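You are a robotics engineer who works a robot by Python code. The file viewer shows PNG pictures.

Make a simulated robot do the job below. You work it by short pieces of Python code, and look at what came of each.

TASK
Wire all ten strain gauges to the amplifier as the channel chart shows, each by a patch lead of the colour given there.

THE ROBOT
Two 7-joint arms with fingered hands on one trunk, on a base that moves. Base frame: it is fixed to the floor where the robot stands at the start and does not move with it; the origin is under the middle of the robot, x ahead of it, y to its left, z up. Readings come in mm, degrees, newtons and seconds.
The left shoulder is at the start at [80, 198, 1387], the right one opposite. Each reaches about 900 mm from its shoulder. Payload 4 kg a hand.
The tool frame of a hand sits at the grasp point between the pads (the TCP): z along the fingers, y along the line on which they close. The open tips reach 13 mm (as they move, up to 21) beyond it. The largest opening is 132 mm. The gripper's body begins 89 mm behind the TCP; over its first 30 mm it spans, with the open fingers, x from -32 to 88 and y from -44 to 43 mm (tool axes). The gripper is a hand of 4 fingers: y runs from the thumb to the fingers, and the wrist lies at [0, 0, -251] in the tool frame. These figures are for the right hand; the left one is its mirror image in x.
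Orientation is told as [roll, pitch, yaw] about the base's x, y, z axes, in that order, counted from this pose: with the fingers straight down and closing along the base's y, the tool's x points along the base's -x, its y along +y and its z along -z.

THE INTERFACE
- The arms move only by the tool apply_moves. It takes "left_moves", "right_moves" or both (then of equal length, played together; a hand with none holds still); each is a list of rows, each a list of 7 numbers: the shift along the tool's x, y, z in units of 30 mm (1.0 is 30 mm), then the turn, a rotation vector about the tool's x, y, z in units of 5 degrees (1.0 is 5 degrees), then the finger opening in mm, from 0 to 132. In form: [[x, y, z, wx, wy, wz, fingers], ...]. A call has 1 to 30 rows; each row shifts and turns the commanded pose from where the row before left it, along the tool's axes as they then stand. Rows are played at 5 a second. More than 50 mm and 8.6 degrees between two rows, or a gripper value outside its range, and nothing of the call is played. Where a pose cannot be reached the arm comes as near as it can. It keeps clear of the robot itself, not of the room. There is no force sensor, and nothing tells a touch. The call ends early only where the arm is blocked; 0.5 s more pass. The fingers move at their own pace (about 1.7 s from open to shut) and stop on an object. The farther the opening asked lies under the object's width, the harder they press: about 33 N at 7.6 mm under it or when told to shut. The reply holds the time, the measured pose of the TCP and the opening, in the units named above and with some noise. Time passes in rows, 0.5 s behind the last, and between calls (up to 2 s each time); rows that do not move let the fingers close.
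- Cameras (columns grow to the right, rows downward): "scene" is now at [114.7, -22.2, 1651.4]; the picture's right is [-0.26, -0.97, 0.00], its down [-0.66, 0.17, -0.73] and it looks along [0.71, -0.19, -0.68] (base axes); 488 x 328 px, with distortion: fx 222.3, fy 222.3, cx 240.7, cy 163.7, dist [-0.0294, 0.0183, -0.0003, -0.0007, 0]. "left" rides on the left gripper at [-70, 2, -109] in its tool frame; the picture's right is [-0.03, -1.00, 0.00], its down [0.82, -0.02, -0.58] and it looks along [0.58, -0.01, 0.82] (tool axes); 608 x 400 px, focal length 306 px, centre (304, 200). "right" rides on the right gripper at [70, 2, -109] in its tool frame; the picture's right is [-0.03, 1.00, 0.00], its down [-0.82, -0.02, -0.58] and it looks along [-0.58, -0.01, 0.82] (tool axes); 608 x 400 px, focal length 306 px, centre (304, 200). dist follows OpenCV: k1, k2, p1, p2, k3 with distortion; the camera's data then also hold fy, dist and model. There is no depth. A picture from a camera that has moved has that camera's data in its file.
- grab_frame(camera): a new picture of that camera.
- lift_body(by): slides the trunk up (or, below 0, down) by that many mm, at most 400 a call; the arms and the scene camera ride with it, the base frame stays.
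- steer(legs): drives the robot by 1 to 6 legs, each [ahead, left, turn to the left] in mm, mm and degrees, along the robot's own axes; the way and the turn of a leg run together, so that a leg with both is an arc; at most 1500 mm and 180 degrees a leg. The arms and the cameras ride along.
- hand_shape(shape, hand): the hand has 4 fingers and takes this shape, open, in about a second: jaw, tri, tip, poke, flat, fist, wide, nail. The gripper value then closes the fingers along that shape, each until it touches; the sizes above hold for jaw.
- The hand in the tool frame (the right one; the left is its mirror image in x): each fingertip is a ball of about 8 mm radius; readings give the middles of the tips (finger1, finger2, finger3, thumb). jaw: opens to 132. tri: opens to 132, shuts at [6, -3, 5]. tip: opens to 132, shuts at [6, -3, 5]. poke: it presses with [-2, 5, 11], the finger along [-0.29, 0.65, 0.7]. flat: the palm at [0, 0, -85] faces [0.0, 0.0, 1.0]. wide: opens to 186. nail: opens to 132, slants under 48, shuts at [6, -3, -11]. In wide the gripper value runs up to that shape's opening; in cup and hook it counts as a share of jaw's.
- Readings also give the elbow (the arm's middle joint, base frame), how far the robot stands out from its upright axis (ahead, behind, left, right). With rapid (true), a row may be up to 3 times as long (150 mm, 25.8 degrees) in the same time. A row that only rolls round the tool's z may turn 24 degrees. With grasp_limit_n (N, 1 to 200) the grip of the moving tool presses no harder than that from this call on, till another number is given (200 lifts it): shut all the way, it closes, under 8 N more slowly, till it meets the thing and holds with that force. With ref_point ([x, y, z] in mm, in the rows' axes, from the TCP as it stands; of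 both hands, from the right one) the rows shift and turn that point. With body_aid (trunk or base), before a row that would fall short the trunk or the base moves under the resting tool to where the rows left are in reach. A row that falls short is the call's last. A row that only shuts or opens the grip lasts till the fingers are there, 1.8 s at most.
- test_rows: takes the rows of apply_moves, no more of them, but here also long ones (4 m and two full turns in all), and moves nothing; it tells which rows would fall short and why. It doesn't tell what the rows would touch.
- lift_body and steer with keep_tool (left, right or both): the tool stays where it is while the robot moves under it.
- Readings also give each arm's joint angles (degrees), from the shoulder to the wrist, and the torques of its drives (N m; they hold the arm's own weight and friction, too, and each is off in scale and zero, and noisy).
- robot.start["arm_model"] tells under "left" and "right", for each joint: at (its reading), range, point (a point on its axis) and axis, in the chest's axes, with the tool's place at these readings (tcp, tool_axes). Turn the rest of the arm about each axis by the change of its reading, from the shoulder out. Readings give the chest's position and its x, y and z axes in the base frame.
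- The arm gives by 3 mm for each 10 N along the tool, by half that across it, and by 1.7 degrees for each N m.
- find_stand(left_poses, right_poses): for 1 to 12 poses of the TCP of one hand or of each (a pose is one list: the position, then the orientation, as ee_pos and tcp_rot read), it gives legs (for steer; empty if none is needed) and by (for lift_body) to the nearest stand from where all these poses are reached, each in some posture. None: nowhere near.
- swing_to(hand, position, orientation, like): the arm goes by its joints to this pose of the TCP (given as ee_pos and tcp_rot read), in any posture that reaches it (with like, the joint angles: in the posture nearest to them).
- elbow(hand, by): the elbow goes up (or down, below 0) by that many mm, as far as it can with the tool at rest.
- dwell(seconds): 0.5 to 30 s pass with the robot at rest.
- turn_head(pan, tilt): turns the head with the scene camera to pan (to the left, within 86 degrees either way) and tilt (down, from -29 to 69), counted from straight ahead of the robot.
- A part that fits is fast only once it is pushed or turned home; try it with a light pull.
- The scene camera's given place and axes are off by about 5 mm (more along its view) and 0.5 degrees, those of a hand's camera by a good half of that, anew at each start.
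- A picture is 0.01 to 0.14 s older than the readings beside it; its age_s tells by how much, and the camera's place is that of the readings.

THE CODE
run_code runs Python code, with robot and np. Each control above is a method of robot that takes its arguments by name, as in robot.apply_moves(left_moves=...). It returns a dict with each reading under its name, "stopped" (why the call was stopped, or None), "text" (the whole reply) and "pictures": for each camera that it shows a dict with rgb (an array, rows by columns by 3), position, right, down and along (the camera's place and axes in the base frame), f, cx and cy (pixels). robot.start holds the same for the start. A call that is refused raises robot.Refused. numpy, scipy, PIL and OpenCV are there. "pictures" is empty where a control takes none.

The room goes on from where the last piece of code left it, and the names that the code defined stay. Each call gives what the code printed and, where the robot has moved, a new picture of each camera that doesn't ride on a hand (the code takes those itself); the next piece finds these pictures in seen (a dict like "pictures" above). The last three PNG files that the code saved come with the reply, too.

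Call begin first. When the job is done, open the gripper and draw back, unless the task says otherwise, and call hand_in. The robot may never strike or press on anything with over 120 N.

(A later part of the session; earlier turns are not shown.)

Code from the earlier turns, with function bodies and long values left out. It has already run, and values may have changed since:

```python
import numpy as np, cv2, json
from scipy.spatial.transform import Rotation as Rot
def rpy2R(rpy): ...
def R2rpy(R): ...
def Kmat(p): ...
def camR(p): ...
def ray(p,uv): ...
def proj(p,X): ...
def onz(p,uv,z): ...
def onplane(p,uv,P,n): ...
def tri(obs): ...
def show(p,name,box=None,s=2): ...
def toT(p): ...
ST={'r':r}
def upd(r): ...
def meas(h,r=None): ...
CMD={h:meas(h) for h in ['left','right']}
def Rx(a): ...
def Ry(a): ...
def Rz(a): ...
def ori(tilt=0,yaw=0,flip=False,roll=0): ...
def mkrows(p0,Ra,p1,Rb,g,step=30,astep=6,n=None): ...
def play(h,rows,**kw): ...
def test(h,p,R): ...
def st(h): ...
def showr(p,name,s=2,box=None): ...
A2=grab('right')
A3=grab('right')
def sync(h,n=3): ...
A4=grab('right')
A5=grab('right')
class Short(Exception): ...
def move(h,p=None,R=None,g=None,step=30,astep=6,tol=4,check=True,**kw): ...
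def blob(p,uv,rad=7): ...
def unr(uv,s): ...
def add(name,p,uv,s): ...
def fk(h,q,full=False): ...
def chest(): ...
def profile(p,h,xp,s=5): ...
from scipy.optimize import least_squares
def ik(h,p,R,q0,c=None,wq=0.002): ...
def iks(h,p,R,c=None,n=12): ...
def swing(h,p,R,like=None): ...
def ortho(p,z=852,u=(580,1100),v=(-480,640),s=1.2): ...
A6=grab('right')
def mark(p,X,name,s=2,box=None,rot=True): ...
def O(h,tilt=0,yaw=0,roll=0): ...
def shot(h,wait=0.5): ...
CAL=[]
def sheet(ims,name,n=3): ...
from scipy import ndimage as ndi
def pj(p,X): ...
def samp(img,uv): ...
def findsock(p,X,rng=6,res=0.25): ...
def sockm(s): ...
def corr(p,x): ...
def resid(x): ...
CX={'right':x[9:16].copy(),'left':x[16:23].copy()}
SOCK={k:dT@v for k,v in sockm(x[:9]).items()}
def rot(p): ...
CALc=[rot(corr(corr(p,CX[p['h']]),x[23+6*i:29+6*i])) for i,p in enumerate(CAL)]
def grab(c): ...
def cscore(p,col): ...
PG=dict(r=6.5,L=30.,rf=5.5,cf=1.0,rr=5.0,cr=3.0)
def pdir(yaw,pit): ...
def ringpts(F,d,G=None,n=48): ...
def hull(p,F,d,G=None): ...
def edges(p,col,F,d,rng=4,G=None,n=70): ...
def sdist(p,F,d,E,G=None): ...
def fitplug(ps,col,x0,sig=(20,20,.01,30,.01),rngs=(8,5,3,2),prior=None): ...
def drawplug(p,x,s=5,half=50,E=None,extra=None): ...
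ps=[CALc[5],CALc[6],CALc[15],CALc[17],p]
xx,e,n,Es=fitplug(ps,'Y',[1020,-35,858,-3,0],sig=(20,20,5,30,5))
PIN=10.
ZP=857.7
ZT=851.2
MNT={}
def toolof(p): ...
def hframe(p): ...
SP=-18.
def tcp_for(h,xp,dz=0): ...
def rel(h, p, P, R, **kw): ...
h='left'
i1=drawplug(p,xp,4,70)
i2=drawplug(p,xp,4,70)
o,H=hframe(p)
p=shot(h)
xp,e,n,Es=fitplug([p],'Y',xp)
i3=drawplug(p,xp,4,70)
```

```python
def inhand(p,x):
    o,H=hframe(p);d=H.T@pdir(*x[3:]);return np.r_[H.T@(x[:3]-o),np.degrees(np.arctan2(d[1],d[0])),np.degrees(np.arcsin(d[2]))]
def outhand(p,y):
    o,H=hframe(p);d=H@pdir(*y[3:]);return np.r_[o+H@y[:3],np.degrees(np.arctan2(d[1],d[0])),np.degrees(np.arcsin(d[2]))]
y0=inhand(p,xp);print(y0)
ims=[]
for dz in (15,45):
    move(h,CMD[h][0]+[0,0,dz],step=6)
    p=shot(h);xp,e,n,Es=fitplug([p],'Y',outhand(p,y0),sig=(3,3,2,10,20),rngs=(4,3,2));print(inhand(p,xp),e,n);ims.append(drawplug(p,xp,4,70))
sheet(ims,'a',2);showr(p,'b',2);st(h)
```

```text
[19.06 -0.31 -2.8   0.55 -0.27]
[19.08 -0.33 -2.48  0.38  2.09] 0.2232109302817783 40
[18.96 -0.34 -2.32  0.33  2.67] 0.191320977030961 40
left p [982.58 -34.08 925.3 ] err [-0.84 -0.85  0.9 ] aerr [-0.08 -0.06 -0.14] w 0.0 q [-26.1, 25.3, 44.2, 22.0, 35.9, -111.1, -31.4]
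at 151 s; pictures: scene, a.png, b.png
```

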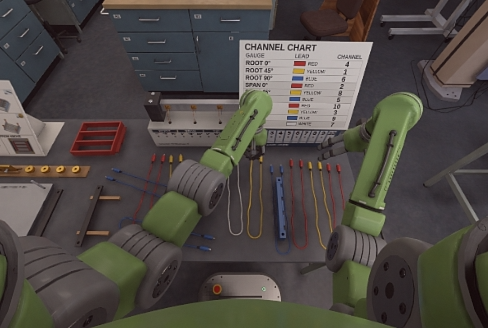

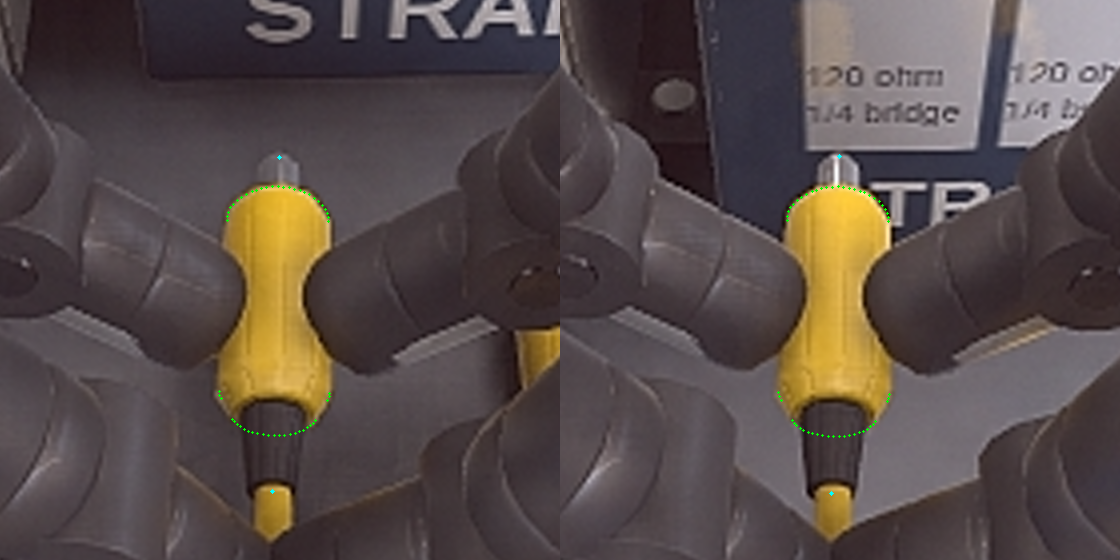

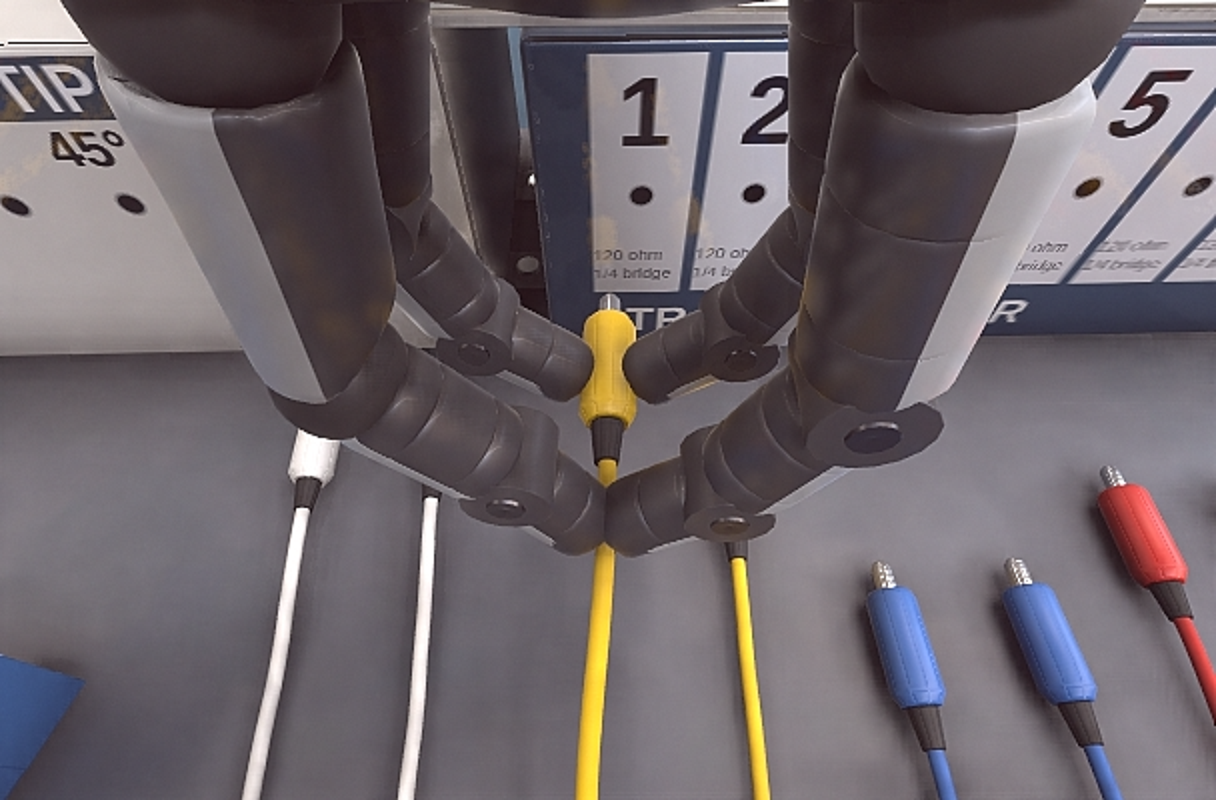

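```python
def register(p,verbose=False):
    ob=[]
    for k,X in SOCK.items():
        if k in FILLED or abs(X[1]-p['position'][1])>330: continue
        uv=findsock(p,X,3.5)
        if uv is not None: ob.append((k,X,uv))
    q=dict(p);q['nreg']=[o[0] for o in ob]
    if not ob: return q
    def f(t):
        q['position']=p['position']+t
        return np.r_[np.ravel([(pj(q,X)-uv)/.15 for k,X,uv in ob]),t/.8]
    s=least_squares(f,np.zeros(3),loss='soft_l1');q['position']=p['position']+s.x
    if verbose: print('reg',q['nreg'],s.x,np.abs(s.fun[:-3]).max()*.15)
    return q
FILLED=set()
def target(h,y,k,gap,off=(0,0)):
    # tool pose that puts the pin tip 'gap' mm before socket k, the plug along +u
    H=(Rz(y[3])@Ry(-y[4])).T
    tip=SOCK[k]+[-gap,off[0],off[1]]
    o=tip-H@(y[:3]+PIN*pdir(*y[3:]))
    return o-H@[18,0,-5],H@O(h)
y=inhand(p,xp)
move(h,[985,60,935],step=20)
move(h,*target(h,y,'g8',18),step=15)
move('right',[950,-150,1000],O('right',30,50))
move('right',[972,-20,950],O('right',35,65));st('right')
pe=register(shot('right'),True);p=register(shot(h),True)
x1=fitplug([p],'Y',outhand(p,y),sig=(3,3,2,10,20),rngs=(4,3,2))[0]
xp,e,n,Es=fitplug([p,pe],'Y',x1,sig=(3,3,3,10,20),rngs=(4,3,2));print(inhand(p,x1),inhand(p,xp),e,n)
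print('tip-sock',xp[:3]+PIN*pdir(*xp[3:])-SOCK['g8'],xp[3:])
sheet([drawplug(q,xp,5,70,extra=SOCK['g8']) for q in (p,pe)],'a',2);showr(pe,'b',2)
```

```text
right p [972.53 -19.8  949.  ] err [ 0.53  0.2  -1.  ] aerr [0.03 0.07 0.24] w 131.9 q [-5.1, -3.8, 41.7, 68.3, 62.9, -105.2, -112.8]
reg ['g5', 'g8', 'g9', 'g10'] [ 1.08 -1.07  0.37] 0.2351670649574089
reg ['g4', 'g7', 'g8', 'g9'] [-2.22  0.38  0.2 ] 0.1945241272834437
[18.76 -0.43 -3.    0.41  1.19] [18.21 -0.47 -2.57  0.38 -0.66] 0.23628625766905792 69
tip-sock [-20.38  -0.53  -1.47] [ 0.19 -3.51]
at 160 s; pictures: scene, a.png, b.png
```

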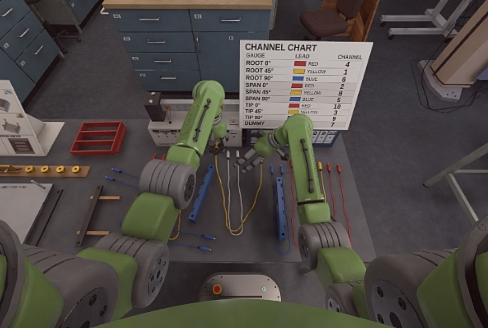

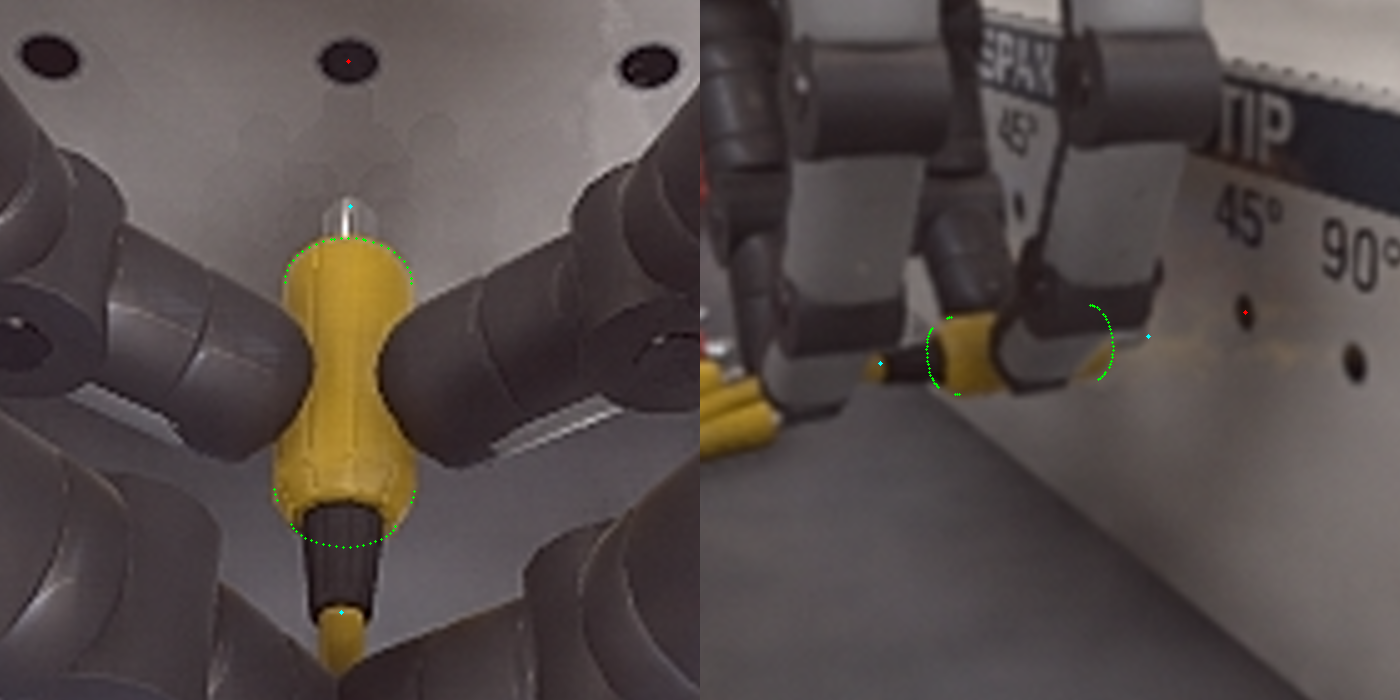

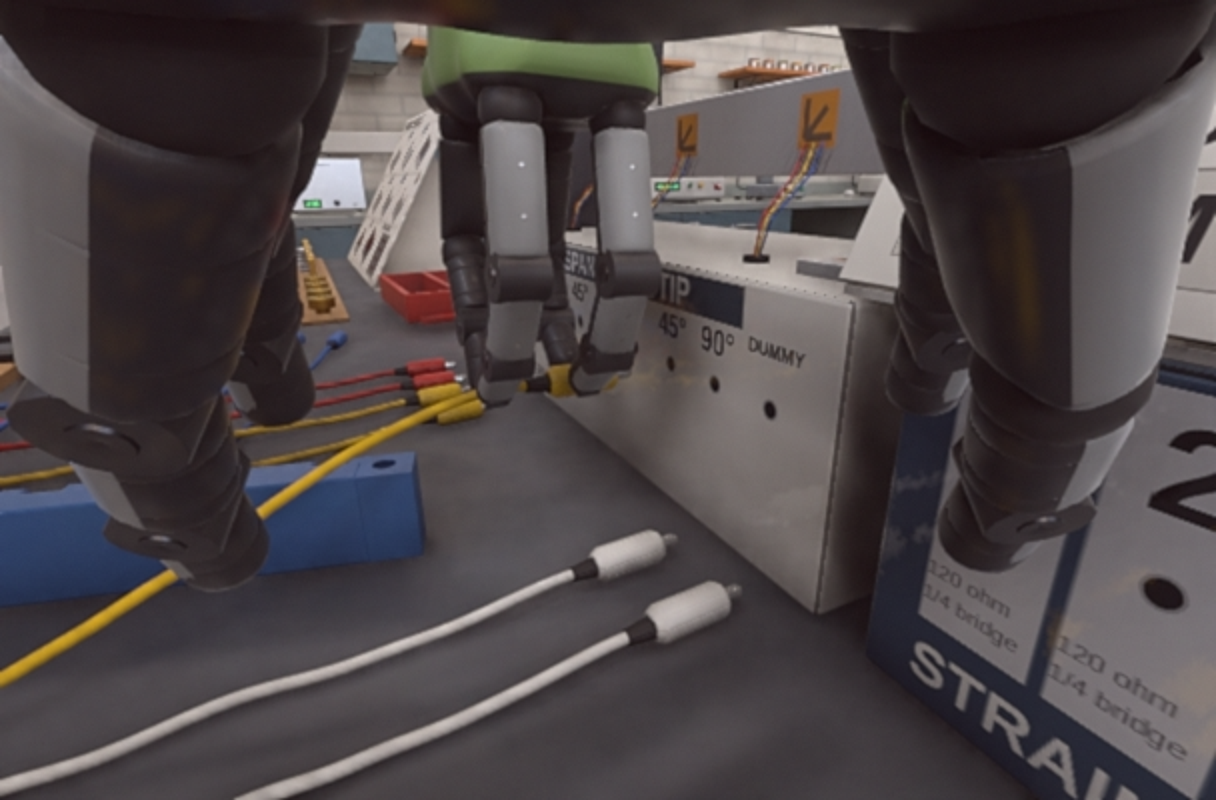

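```python
y=np.array([18.5,-0.45,-2.7,0.4,0.3])
def look(h,col,y,k,eye=None,sig=(1,1,.3,3,1)):
    p=register(shot(h));ps=[p]
    if eye: ps.append(register(shot(eye,0)))
    xp,e,n,Es=fitplug(ps,col,outhand(p,y),sig=sig,rngs=(4,3,2))
    t=xp[:3]+PIN*pdir(*xp[3:])-SOCK[k]
    print('tip',t,'ang',xp[3:],'inhand',inhand(p,xp),'e %.2f n %d'%(e,n),p['nreg'],'cmd',CMD[h][0])
    return ps,xp,t
ims=[]
rel(h,p,*target(h,y,'g8',5),step=6)
ps,xp,t=look(h,'Y',y,'g8','right')
move(h,CMD[h][0]+[-3-t[0],-t[1],-t[2]])
ps,xp,t=look(h,'Y',y,'g8','right');ims+=[drawplug(q,xp,4,50,extra=SOCK['g8']) for q in ps]
move(h,CMD[h][0]+[3-t[0],-t[1],-t[2]],step=2)
ps,xp,t=look(h,'Y',y,'g8','right');ims+=[drawplug(q,xp,4,50,extra=SOCK['g8']) for q in ps]
sheet(ims,'a',2)
```

```text
tip [-5.11 -0.6   0.23] ang [-0.46 -0.67] inhand [18.18 -0.56 -2.64  0.22 -0.58] e 0.19 n 65 ['g4', 'g8'] cmd [1017.81  106.38  929.63]
tip [-3.33  0.03  0.25] ang [-0.38 -1.13] inhand [18.24 -0.55 -2.73  0.23 -1.05] e 0.24 n 65 ['g4'] cmd [1019.92  106.99  929.4 ]
numpy/_core/fromnumeric.py:3860: RuntimeWarning: Mean of empty slice.
  return _methods._mean(a, axis=axis, dtype=dtype,
numpy/_core/_methods.py:144: RuntimeWarning: invalid value encountered in scalar divide
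  ret = ret.dtype.type(ret / rcount)
tip [ 3.88  0.54 -0.13] ang [-0.25  0.19] inhand [18.5  -0.45 -2.7   0.4   0.3 ] e nan n 0 ['g4', 'g8'] cmd [1026.25  106.96  929.15]
at 164 s; pictures: scene, a.png
```

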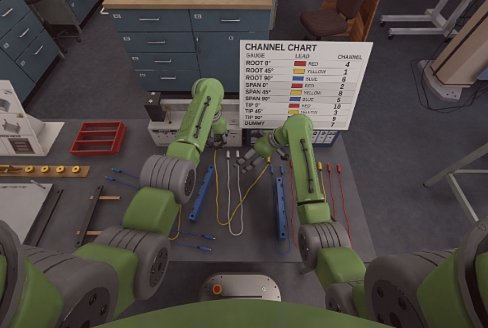

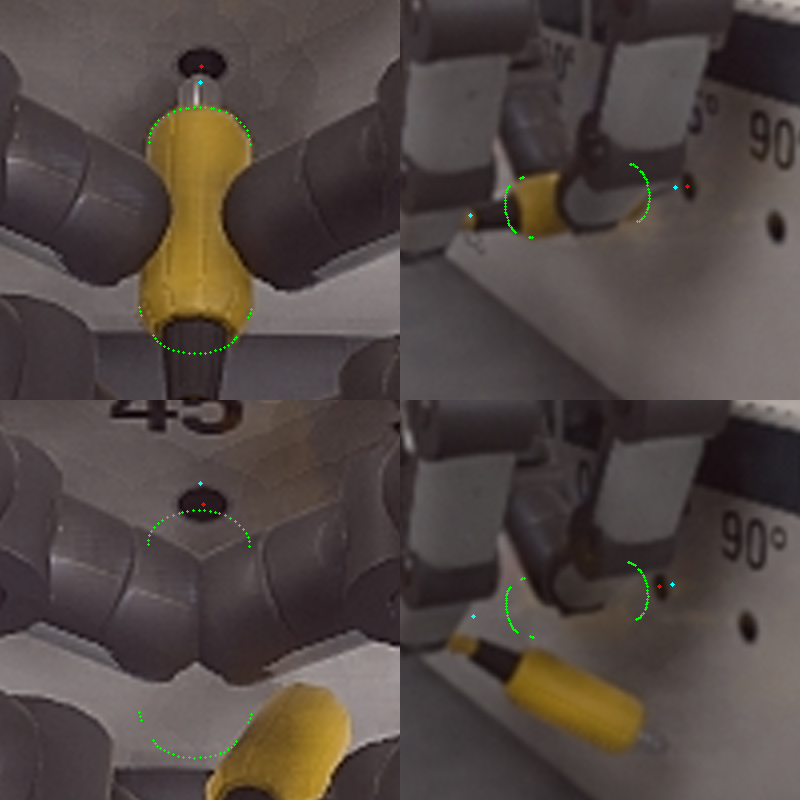

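```python
print(ST['r']['left_fingertips'])
move(h,CMD[h][0]+[-30,0,0],step=8)
p=shot(h);pe=shot('right',0);showr(p,'a',2);showr(pe,'b',2)
```

```text
[[-18.2, 4.5, 5.0], [17.9, 6.2, 1.5], [17.5, -3.4, 2.2], [-18.5, -3.5, 4.4]]
at 166 s; pictures: scene, a.png, b.png
```

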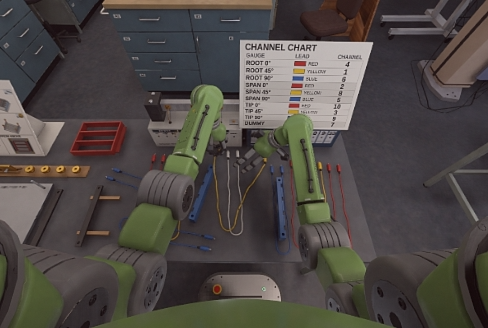

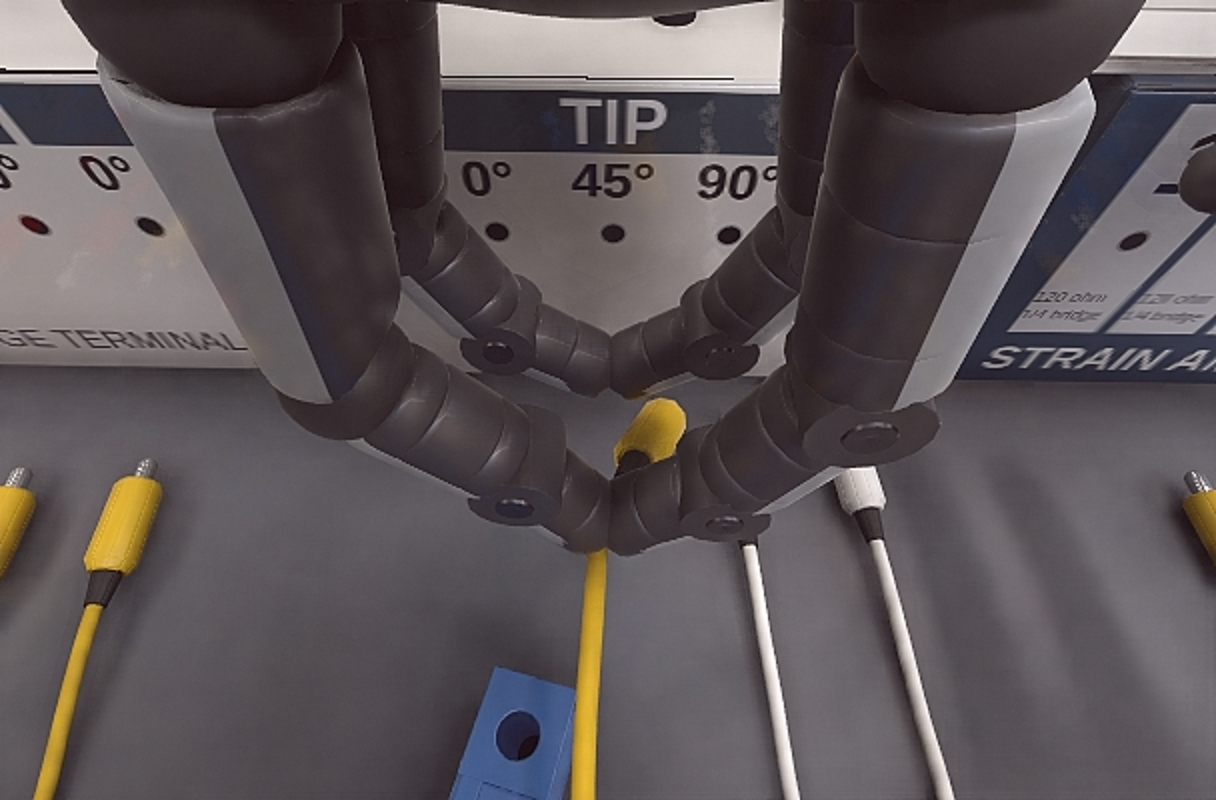

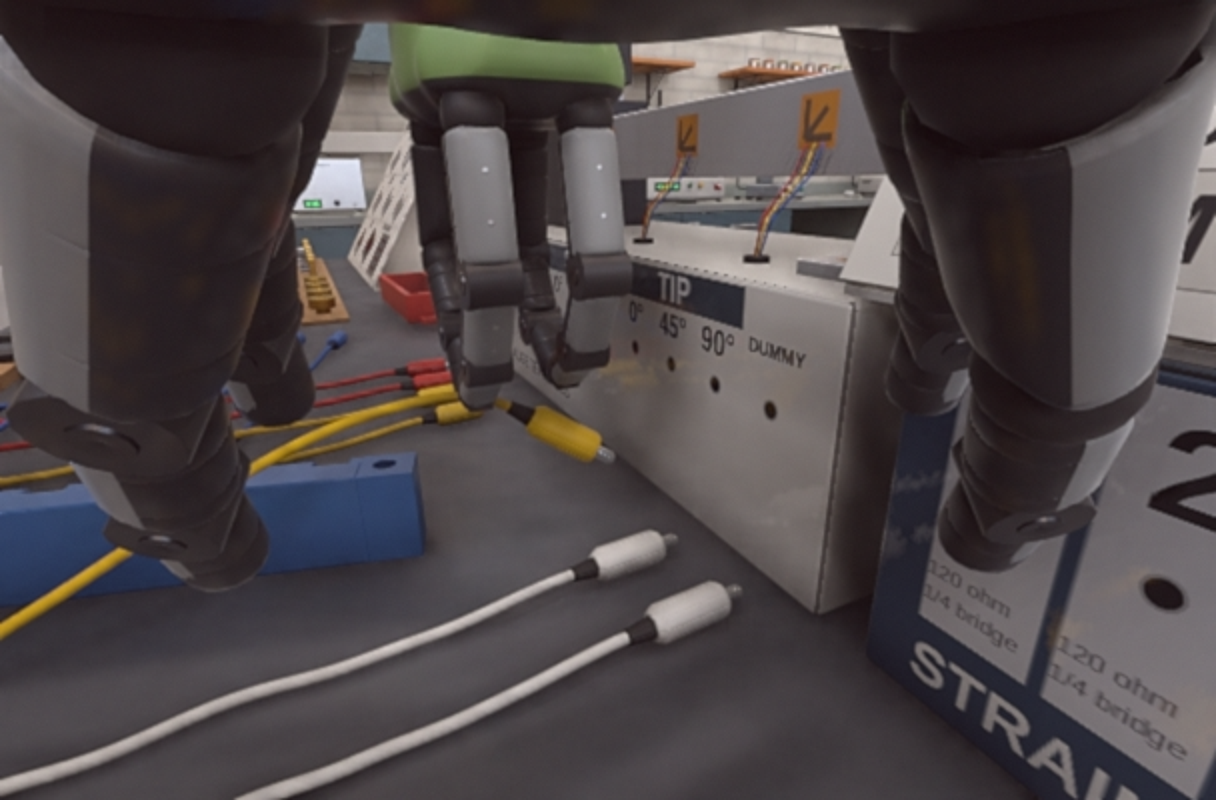

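```python
move('right',[940,-200,1010],O('right',30,55))
move(h,[965,-22,925],O(h,0),step=15)
move(h,[950,-22,868],step=8)
move(h,g=24)
move(h,[950,-22,915],step=10)
p=shot(h);showr(p,'a',2)
show(ortho(p,858,(900,1060),(-120,60),5),'b',s=1)
```

```text
at 176 s; pictures: scene, a.png, b.png
```

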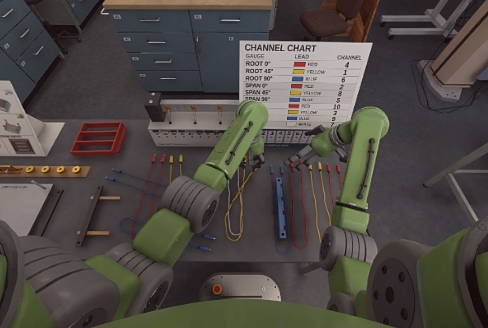

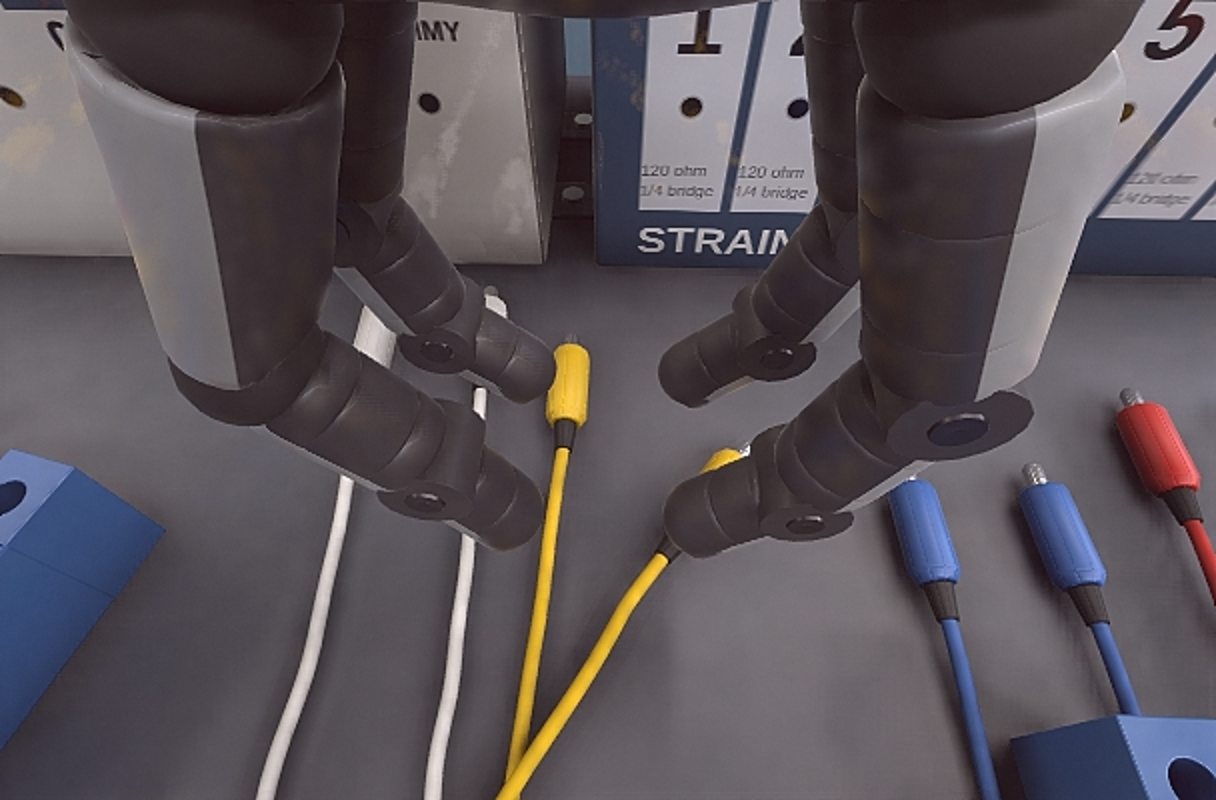

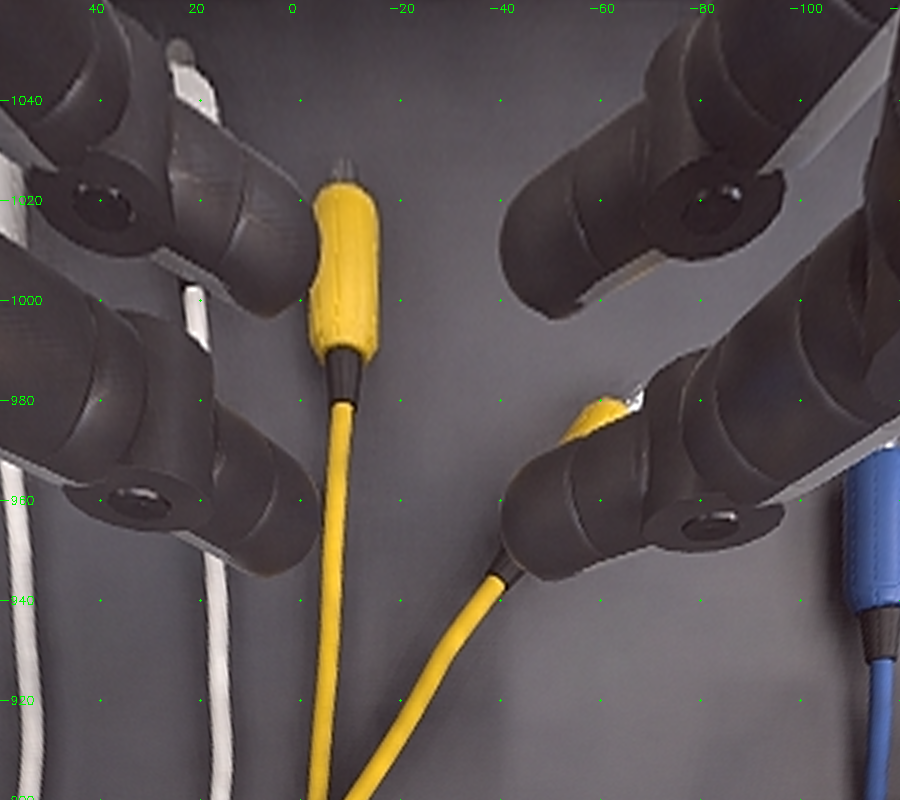

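```python
move('left',[900,80,1010],O('left',0),step=30)
move('left',[880,100,1010],O('left',0,-90));st('left')
move('right',[930,-120,1040],O('right',50,85))
move('right',[898,20,1035],O('right',55,90));st('right')
def front(pe,h,xp,s=10):
    P,R=meas(h);H=R@O(h).T
    ys=np.arange(-60,60,1/s);zs=np.arange(40,-20,-1/s)
    Y,Z=np.meshgrid(ys,zs)
    X=P+np.stack([np.full(Y.shape,xp),Y,Z],-1)@H.T
    im=samp(pe['rgb'],pj(pe,X));im=(255*(im/255.)**0.6).astype(np.uint8)
    for yy in range(-50,60,10):
        for zz in range(-10,40,10): cv2.circle(im,(int((yy+60)*s),int((40-zz)*s)),2,(0,255,0) if (yy or zz) else (255,0,0),-1)
    return im
ims=[]
for shp in ['jaw','nail']:
    upd(robot.hand_shape(shape=shp,hand='left'));move('left',g=13);pe=shot('right');ims.append(front(pe,'left',18));print(ST['r']['left_fingertips'])
sheet(ims,'a',1);showr(pe,'b',2)
```

```text
left p [ 878.52  100.57 1011.3 ] err [-1.48  0.57  1.3 ] aerr [-0.2   0.1  -0.02] w 24.0 q [-14.9, -18.6, 80.0, 51.9, 61.6, -149.5, -104.2]
right p [ 898.43   20.66 1033.4 ] err [ 0.43  0.66 -1.6 ] aerr [ 0.    0.06 -0.24] w 131.9 q [-0.5, -11.4, 53.8, 65.5, 98.8, -123.3, -121.8]
[[-17.9, 14.6, 4.4], [18.2, 13.4, 4.9], [18.3, -13.7, 4.8], [-18.1, -15.2, 5.3]]
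[[-17.3, 15.3, -11.1], [18.0, 15.3, -11.6], [17.4, -15.3, -10.4], [-18.2, -15.1, -10.8]]
at 194 s; pictures: scene, a.png, b.png
```

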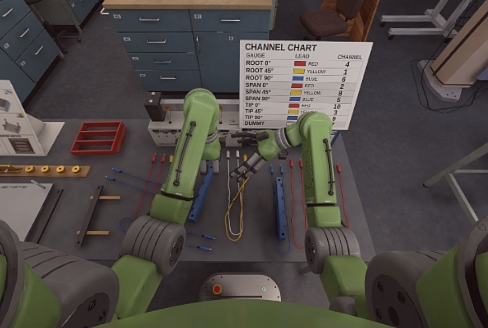

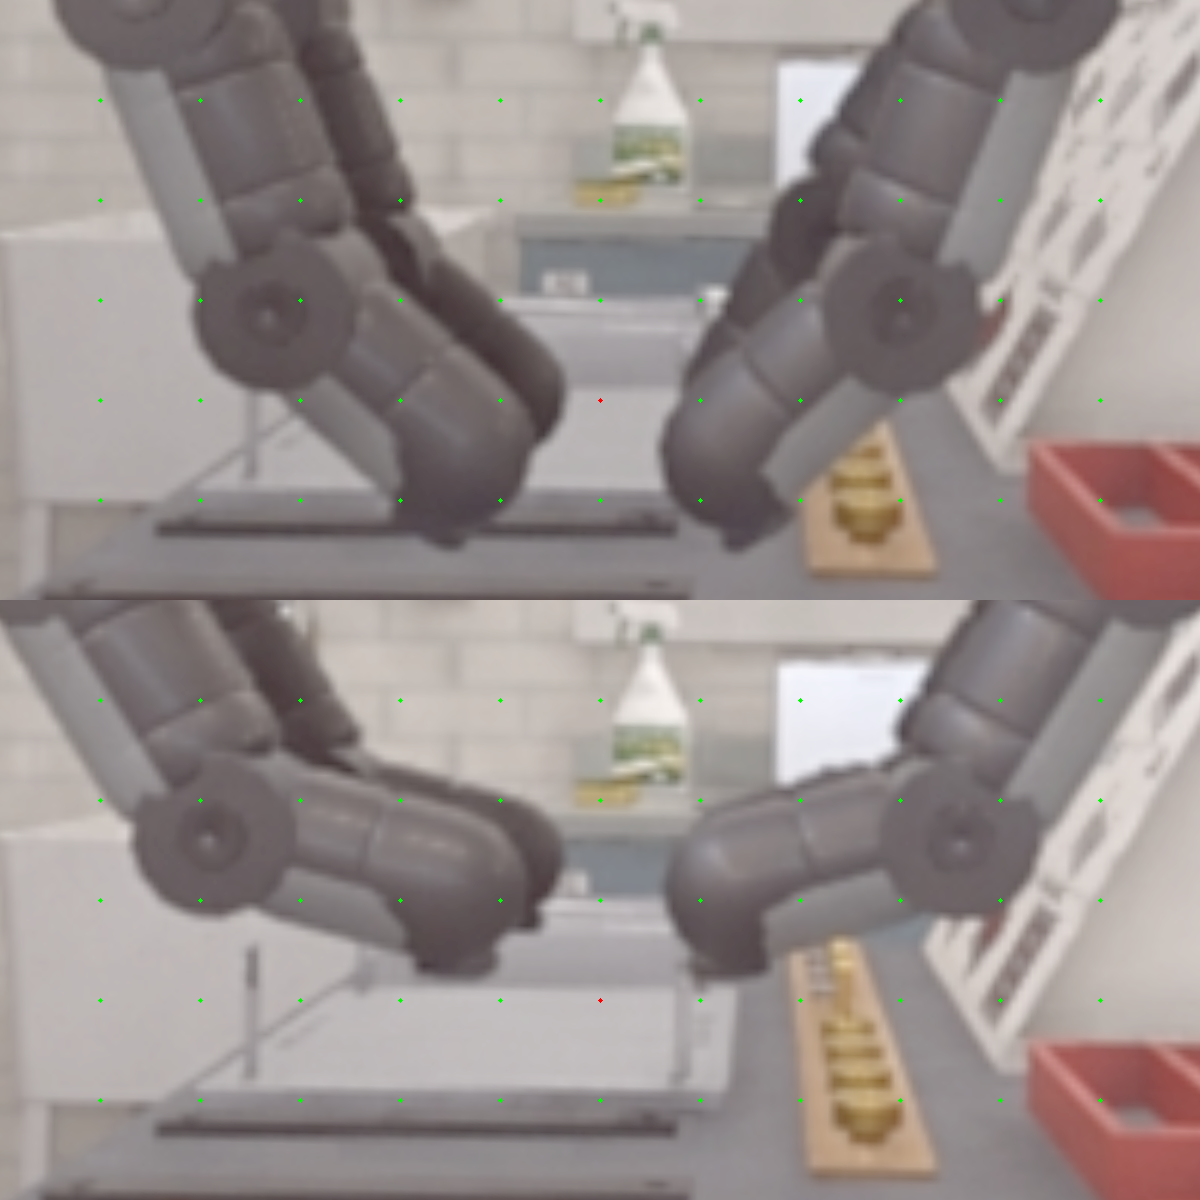

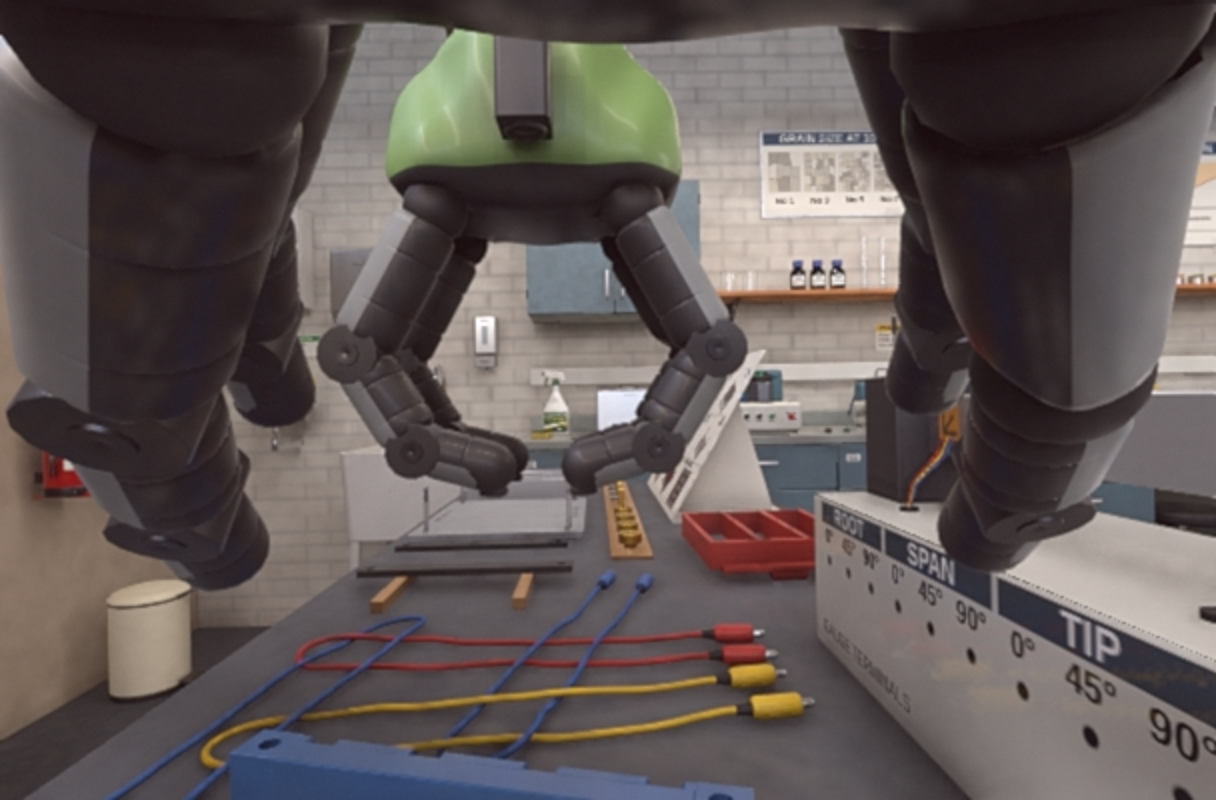

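```python
move('right',[900,-200,1050],O('right',35,60))
move('left',[900,130,1010],O('left',0,0))
UP=SOCK['c1'][0];TS=4
tv=np.arange(390,-400,-1/TS);tz=np.arange(975,850,-1/TS);TV,TZ=np.meshgrid(tv,tz);TX=np.stack([np.full(TV.shape,UP),TV,TZ],-1)
acc=np.zeros(TV.shape);wacc=np.zeros(TV.shape)
vm=np.zeros((400,608),np.float32);vm[28:395,200:432]=1;vm[225:395,160:455]=1;vm=np.ascontiguousarray(cv2.GaussianBlur(cv2.erode(vm,np.ones((5,5))),(0,0),2)[::-1,::-1])
extra=[register(rot(corr(dict(q,h='right'),CX['right']))) for q in (A2,A3,A4,A5,A6)]
for q in CALc+extra:
    uv=pj(q,TX);g=samp(q['rgb'].astype(np.float32).mean(2),uv);m=samp(vm,uv)
    D=TX-q['position'];dist=np.linalg.norm(D,axis=-1);w=m*(np.sqrt(D[...,0]/dist)*200/dist)**6*((D@q['along'])>30)
    acc+=w*g;wacc+=w
TEX=(acc/np.maximum(wacc,1e-9)).astype(np.float32)
show(np.vstack([TEX[:,:1580],TEX[:,1580:]]).astype(np.uint8),'a',s=1)
```

```text
at 199 s; pictures: scene, a.png
```

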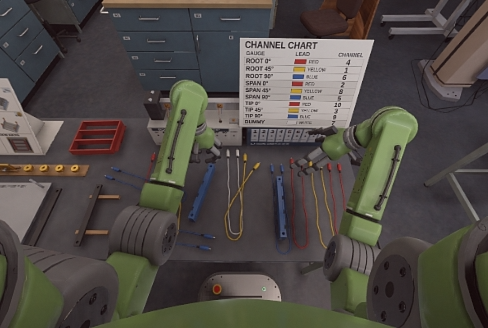

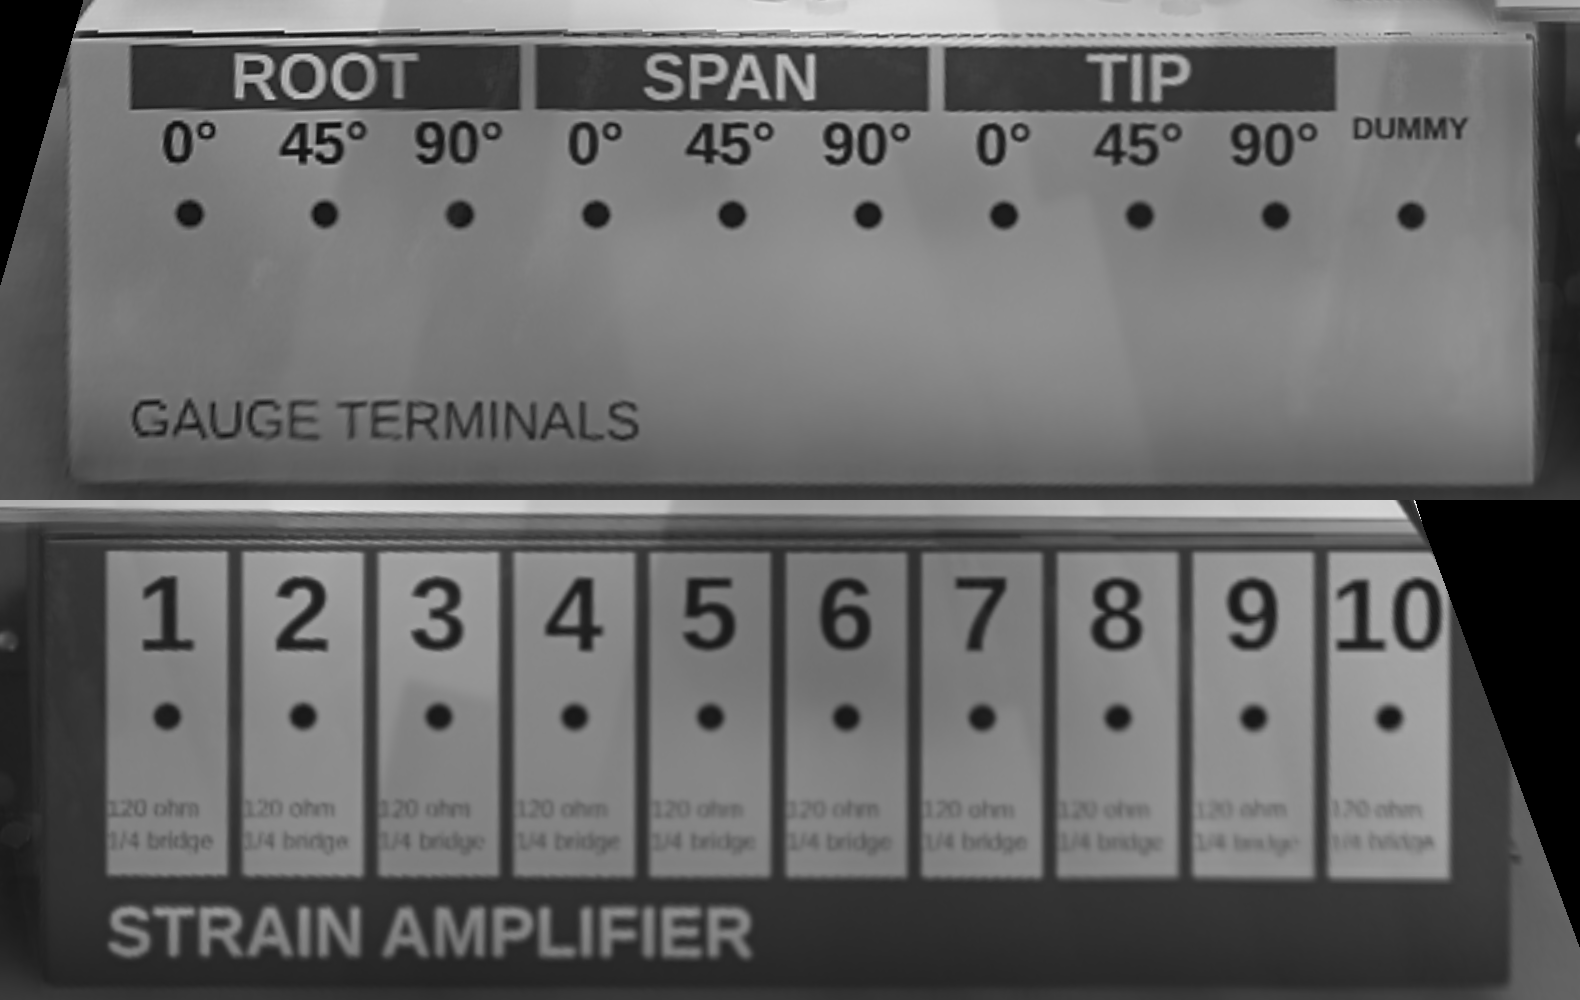

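```python
msk=((TZ<962)&(TZ>860)&(((TV<362)&(TV>18))|((TV<-27)&(TV>-368)))).astype(np.uint8)
fp=cv2.goodFeaturesToTrack(cv2.GaussianBlur(TEX,(0,0),2),400,0.02,26,mask=msk,blockSize=25)[:,0].astype(int)
fp=[tuple(a) for a in fp if min(np.hypot(tv[a[0]]-X[1],tz[a[1]]-X[2]) for X in SOCK.values())>9]
fp+=[(int(round((390-X[1])*TS)),int(round((975-X[2])*TS))) for X in SOCK.values()]
print(len(fp))
def register(p,verbose=False,rng=14,its=2,sp=1.0):
    q=dict(p);g=p['rgb'].astype(np.float32).mean(2);hw=20;q['nreg']=0
    for it in range(its):
        ob=[]
        for i,j in fp:
            X=TX[j,i];D=X-q['position']
            if D@q['along']<30 or np.linalg.norm(D)>420: continue
            W=hw+rng
            if j-W<0 or j+W>=TX.shape[0] or i-W<0 or i+W>=TX.shape[1]: continue
            uv=pj(q,X)
            if not(12<uv[0]<596 and 12<uv[1]<388): continue
            im=samp(g,pj(q,TX[j-W:j+W+1,i-W:i+W+1]));T=TEX[j-hw:j+hw+1,i-hw:i+hw+1]
            m=cv2.matchTemplate(im,T,cv2.TM_CCOEFF_NORMED);b,a=np.unravel_index(m.argmax(),m.shape)
            if m[b,a]<0.92 or min(a,b)==0 or max(a,b)==m.shape[0]-1 or im[b:b+2*hw,a:a+2*hw].std()<0.35*T.std(): continue
            da=(m[b,a-1]-m[b,a+1])/(2*(m[b,a-1]-2*m[b,a]+m[b,a+1]));db=(m[b-1,a]-m[b+1,a])/(2*(m[b-1,a]-2*m[b,a]+m[b+1,a]))
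            ob.append((X,pj(q,X+[0,-(a+da-rng)/TS,-(b+db-rng)/TS])))
        if len(ob)<2: return q
        Xs=np.array([o[0] for o in ob]);U=np.array([o[1] for o in ob])
        def mk(t):
            r=dict(p);r['position']=p['position']+t[:3];dR=Rot.from_rotvec(np.radians(t[3:])).as_matrix()
            for k in ('right','down','along'): r[k]=dR@p[k]
            return r
        s=least_squares(lambda t:np.r_[np.ravel(pj(mk(t),Xs)-U)/.2,t[:3]/sp,t[3:]/.1],np.zeros(6),loss='cauchy' if it else 'soft_l1')
        q=mk(s.x);q['nreg']=len(ob);q['dreg']=s.x;rng=6
    if verbose: print('reg',len(ob),s.x,np.median(np.abs(s.fun[:-6]))*.2)
    return q
for q in (p,CALc[1],CALc[10]): register(q,True)
# boot features
def bootobs(p,col,x,BF):
    d=pdir(*x[3:]);F=x[:3];out=[]
    for s,r,sg in BF:
        c=F+s*d;up=p['position']-c;up-=d*(up@d);up/=np.linalg.norm(up)
        k=np.arange(-4,4.01,.1);P=c+r*up+k[:,None]*d
        pr=samp(cscore(p,col),pj(p,P)[None])[0];g=sg*ndi.gaussian_filter1d(pr,4,order=1);g[:8]=0;g[-8:]=0;i=g.argmax()
        if g[i]<1.2 or i<=8 or i>=len(k)-9: out.append(None);continue
        o=(g[i-1]-g[i+1])/(2*(g[i-1]-2*g[i]+g[i+1]))
        out.append((k[i]+o*.1,pj(p,c+r*up+(k[i]+o*.1)*d),(p['position']-c)@d/((p['position']-c)@up)))
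    return out
BF=[(-30,3.9,1),(-40,2.1,-1)]
rows=[]
for col,x0,idx in (('Y',[1019,-35,858,-3,0],(5,6,7,15,16,17)),('Y',[1018,-75,858,-3,0],(5,6,7,15,16,17)),('R',[1015,331,858,-1,0],(9,10,12)),('Y',[1015,259,858,5,0],(9,10,11,12)),('R',[996,-198,858,-3,0],(0,1,7)),('Y',[986,-276,858,-1,0],(0,1)),('W',[1040,24,858,3,0],(6,7,14,15,16))):
    ps=[CALc[i] for i in idx]
    xx,e,n,Es=fitplug(ps,col,x0,sig=(20,20,5,30,5));print(col,xx,round(e,2),n)
    for q in ps:
        b=bootobs(q,col,xx,BF)
        if None not in b: rows.append([b[0][2],b[0][0],b[1][2],b[1][0]])
rows=np.array(rows)
for j in (0,1):
    c=np.polyfit(rows[:,2*j],rows[:,2*j+1],1);print(c,np.std(rows[:,2*j+1]-np.polyval(c,rows[:,2*j])))
```

```text
238
reg 24 [-0.84  0.99 -1.06 -0.05 -0.02 -0.05] 0.08342156046074933
reg 71 [-0.23 -0.57  0.21  0.12  0.02  0.14] 0.07869209145309242
reg 56 [ 0.14 -0.08 -0.64 -0.03 -0.09 -0.02] 0.05019243556228048
Y [1019.05  -35.09  857.41   -2.76   -2.17] 0.11 361
Y [1017.35  -75.15  857.17   -3.26   -2.61] 0.14 360
R [1014.59  330.57  858.61   -1.99   -0.68] 0.43 184
Y [1015.46  259.27  858.37    6.55   -0.79] 0.23 241
R [ 996.83 -198.74  857.62   -4.11   -0.89] 0.11 183
Y [ 986.14 -272.91  856.83   -1.68   -1.84] 0.14 124
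W [1039.72   23.93  858.07    3.38   -0.36] 0.16 298
[ 0.49 -0.16] 0.3680067536701973
[1.28 0.3 ] 0.33446779274317695
at 199 s; pictures: none, as the robot has not moved
```

```python
CALr=[register(q,sp=.7) for q in CALc]
sets=[]
for col,x0,idx in (('Y',[1019,-35,858,-3,0],(3,5,6,7,15,16,17)),('Y',[1017.4,-75,858,-3,0],(2,5,6,7,15,16,17)),('R',[1014.6,330.6,858,-2,0],(9,10,12)),('Y',[1015.5,259,858,6.5,0],(9,10,11,12)),('Y',[1012,299.5,858,7,0],(9,10,11,12)),('R',[996.8,-198.7,858,-4,0],(0,1,7)),('R',[994,-238.7,858,-4,0],(0,1)),('Y',[986,-273,858,-1.7,0],(0,1)),('W',[1039.7,24,858,3.4,0],(6,7,14,15,16))):
    ps=[CALr[i] for i in idx]
    xx,e,n,Es=fitplug(ps,col,x0,sig=(20,20,5,30,5),rngs=(4,2));print(col,xx,round(e,2),n)
    sets.append((ps,col,xx,Es,[bootobs(q,col,xx,BF) for q in ps]))
def bootres(p,x,B,BF):
    d=pdir(*x[3:]);out=[]
    for (s,r,sg),b in zip(BF,B):
        if b is None: out.append(0);continue
        c=x[:3]+s*d;up=p['position']-c;up-=d*(up@d);up/=np.linalg.norm(up)
        a=pj(p,c+r*up);t=pj(p,c+r*up+d)-a;out.append((b[1]-a)@t/np.linalg.norm(t))
    return np.array(out,float)
g0=np.array([6.5,30,5.5,1,5,3,-30,3.9,-40,2.1])
def f(z):
    z=z-10;g=g0+z[:10];G=dict(zip(['r','L','rf','cf','rr','cr'],g[:6]));bf=[(g[6],g[7],1),(g[8],g[9],-1)];r=[z[:10]/1.0]
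    for i,(ps,col,xx,Es,Bs) in enumerate(sets):
        x=np.r_[xx[:4]+z[10+4*i:14+4*i],0]
        for q,E,B in zip(ps,Es,Bs): r+=[sdist(q,x[:3],pdir(*x[3:]),E,G)/.3,bootres(q,x,B,bf)/.15]
    return np.concatenate(r)
s=least_squares(f,np.full(10+4*len(sets),10.),loss='soft_l1',diff_step=2e-3,max_nfev=12)
z=s.x-10;g=g0+z[:10];print(g,np.median(abs(s.fun))*.3,np.median(abs(f(np.full(len(z),10.))))*.3)
print([ (sets[i][2][:3]+z[10+4*i:13+4*i]) for i in range(len(sets))])
```

```text
Y [1018.77  -35.07  857.64   -2.84   -2.79] 0.13 362
Y [1016.93  -74.88  858.02   -2.75   -1.04] 0.14 422
R [1014.47  330.48  858.73   -1.48   -1.36] 0.16 184
Y [1015.25  259.28  858.59    6.62   -1.19] 0.11 241
Y [1011.07  299.16  858.75    8.15   -1.43] 0.14 221
R [ 996.62 -198.72  857.8    -4.07   -0.49] 0.08 182
R [ 993.71 -238.47  857.15   -3.95   -2.73] 0.09 124
Y [ 985.88 -272.85  857.2    -1.51   -1.88] 0.14 123
W [1039.65   23.91  858.05    3.41   -0.34] 0.15 298
[  6.49  29.01   5.63   2.22   5.29   2.88 -29.94   4.13 -39.42   1.44] 0.11221623455169642 0.18573630198064955
[array([1018.49,  -34.98,  858.42]), array([1016.73,  -74.79,  858.33]), array([1014.26,  330.26,  859.16]), array([1015.05,  259.23,  858.97]), array([1010.9 ,  299.02,  859.17]), array([ 996.47, -198.72,  857.99]), array([ 993.5 , -238.5 ,  857.97]), array([ 985.71, -272.75,  857.85]), array([1039.42,   23.93,  858.33])]
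at 199 s; pictures: none, as the robot has not moved
```

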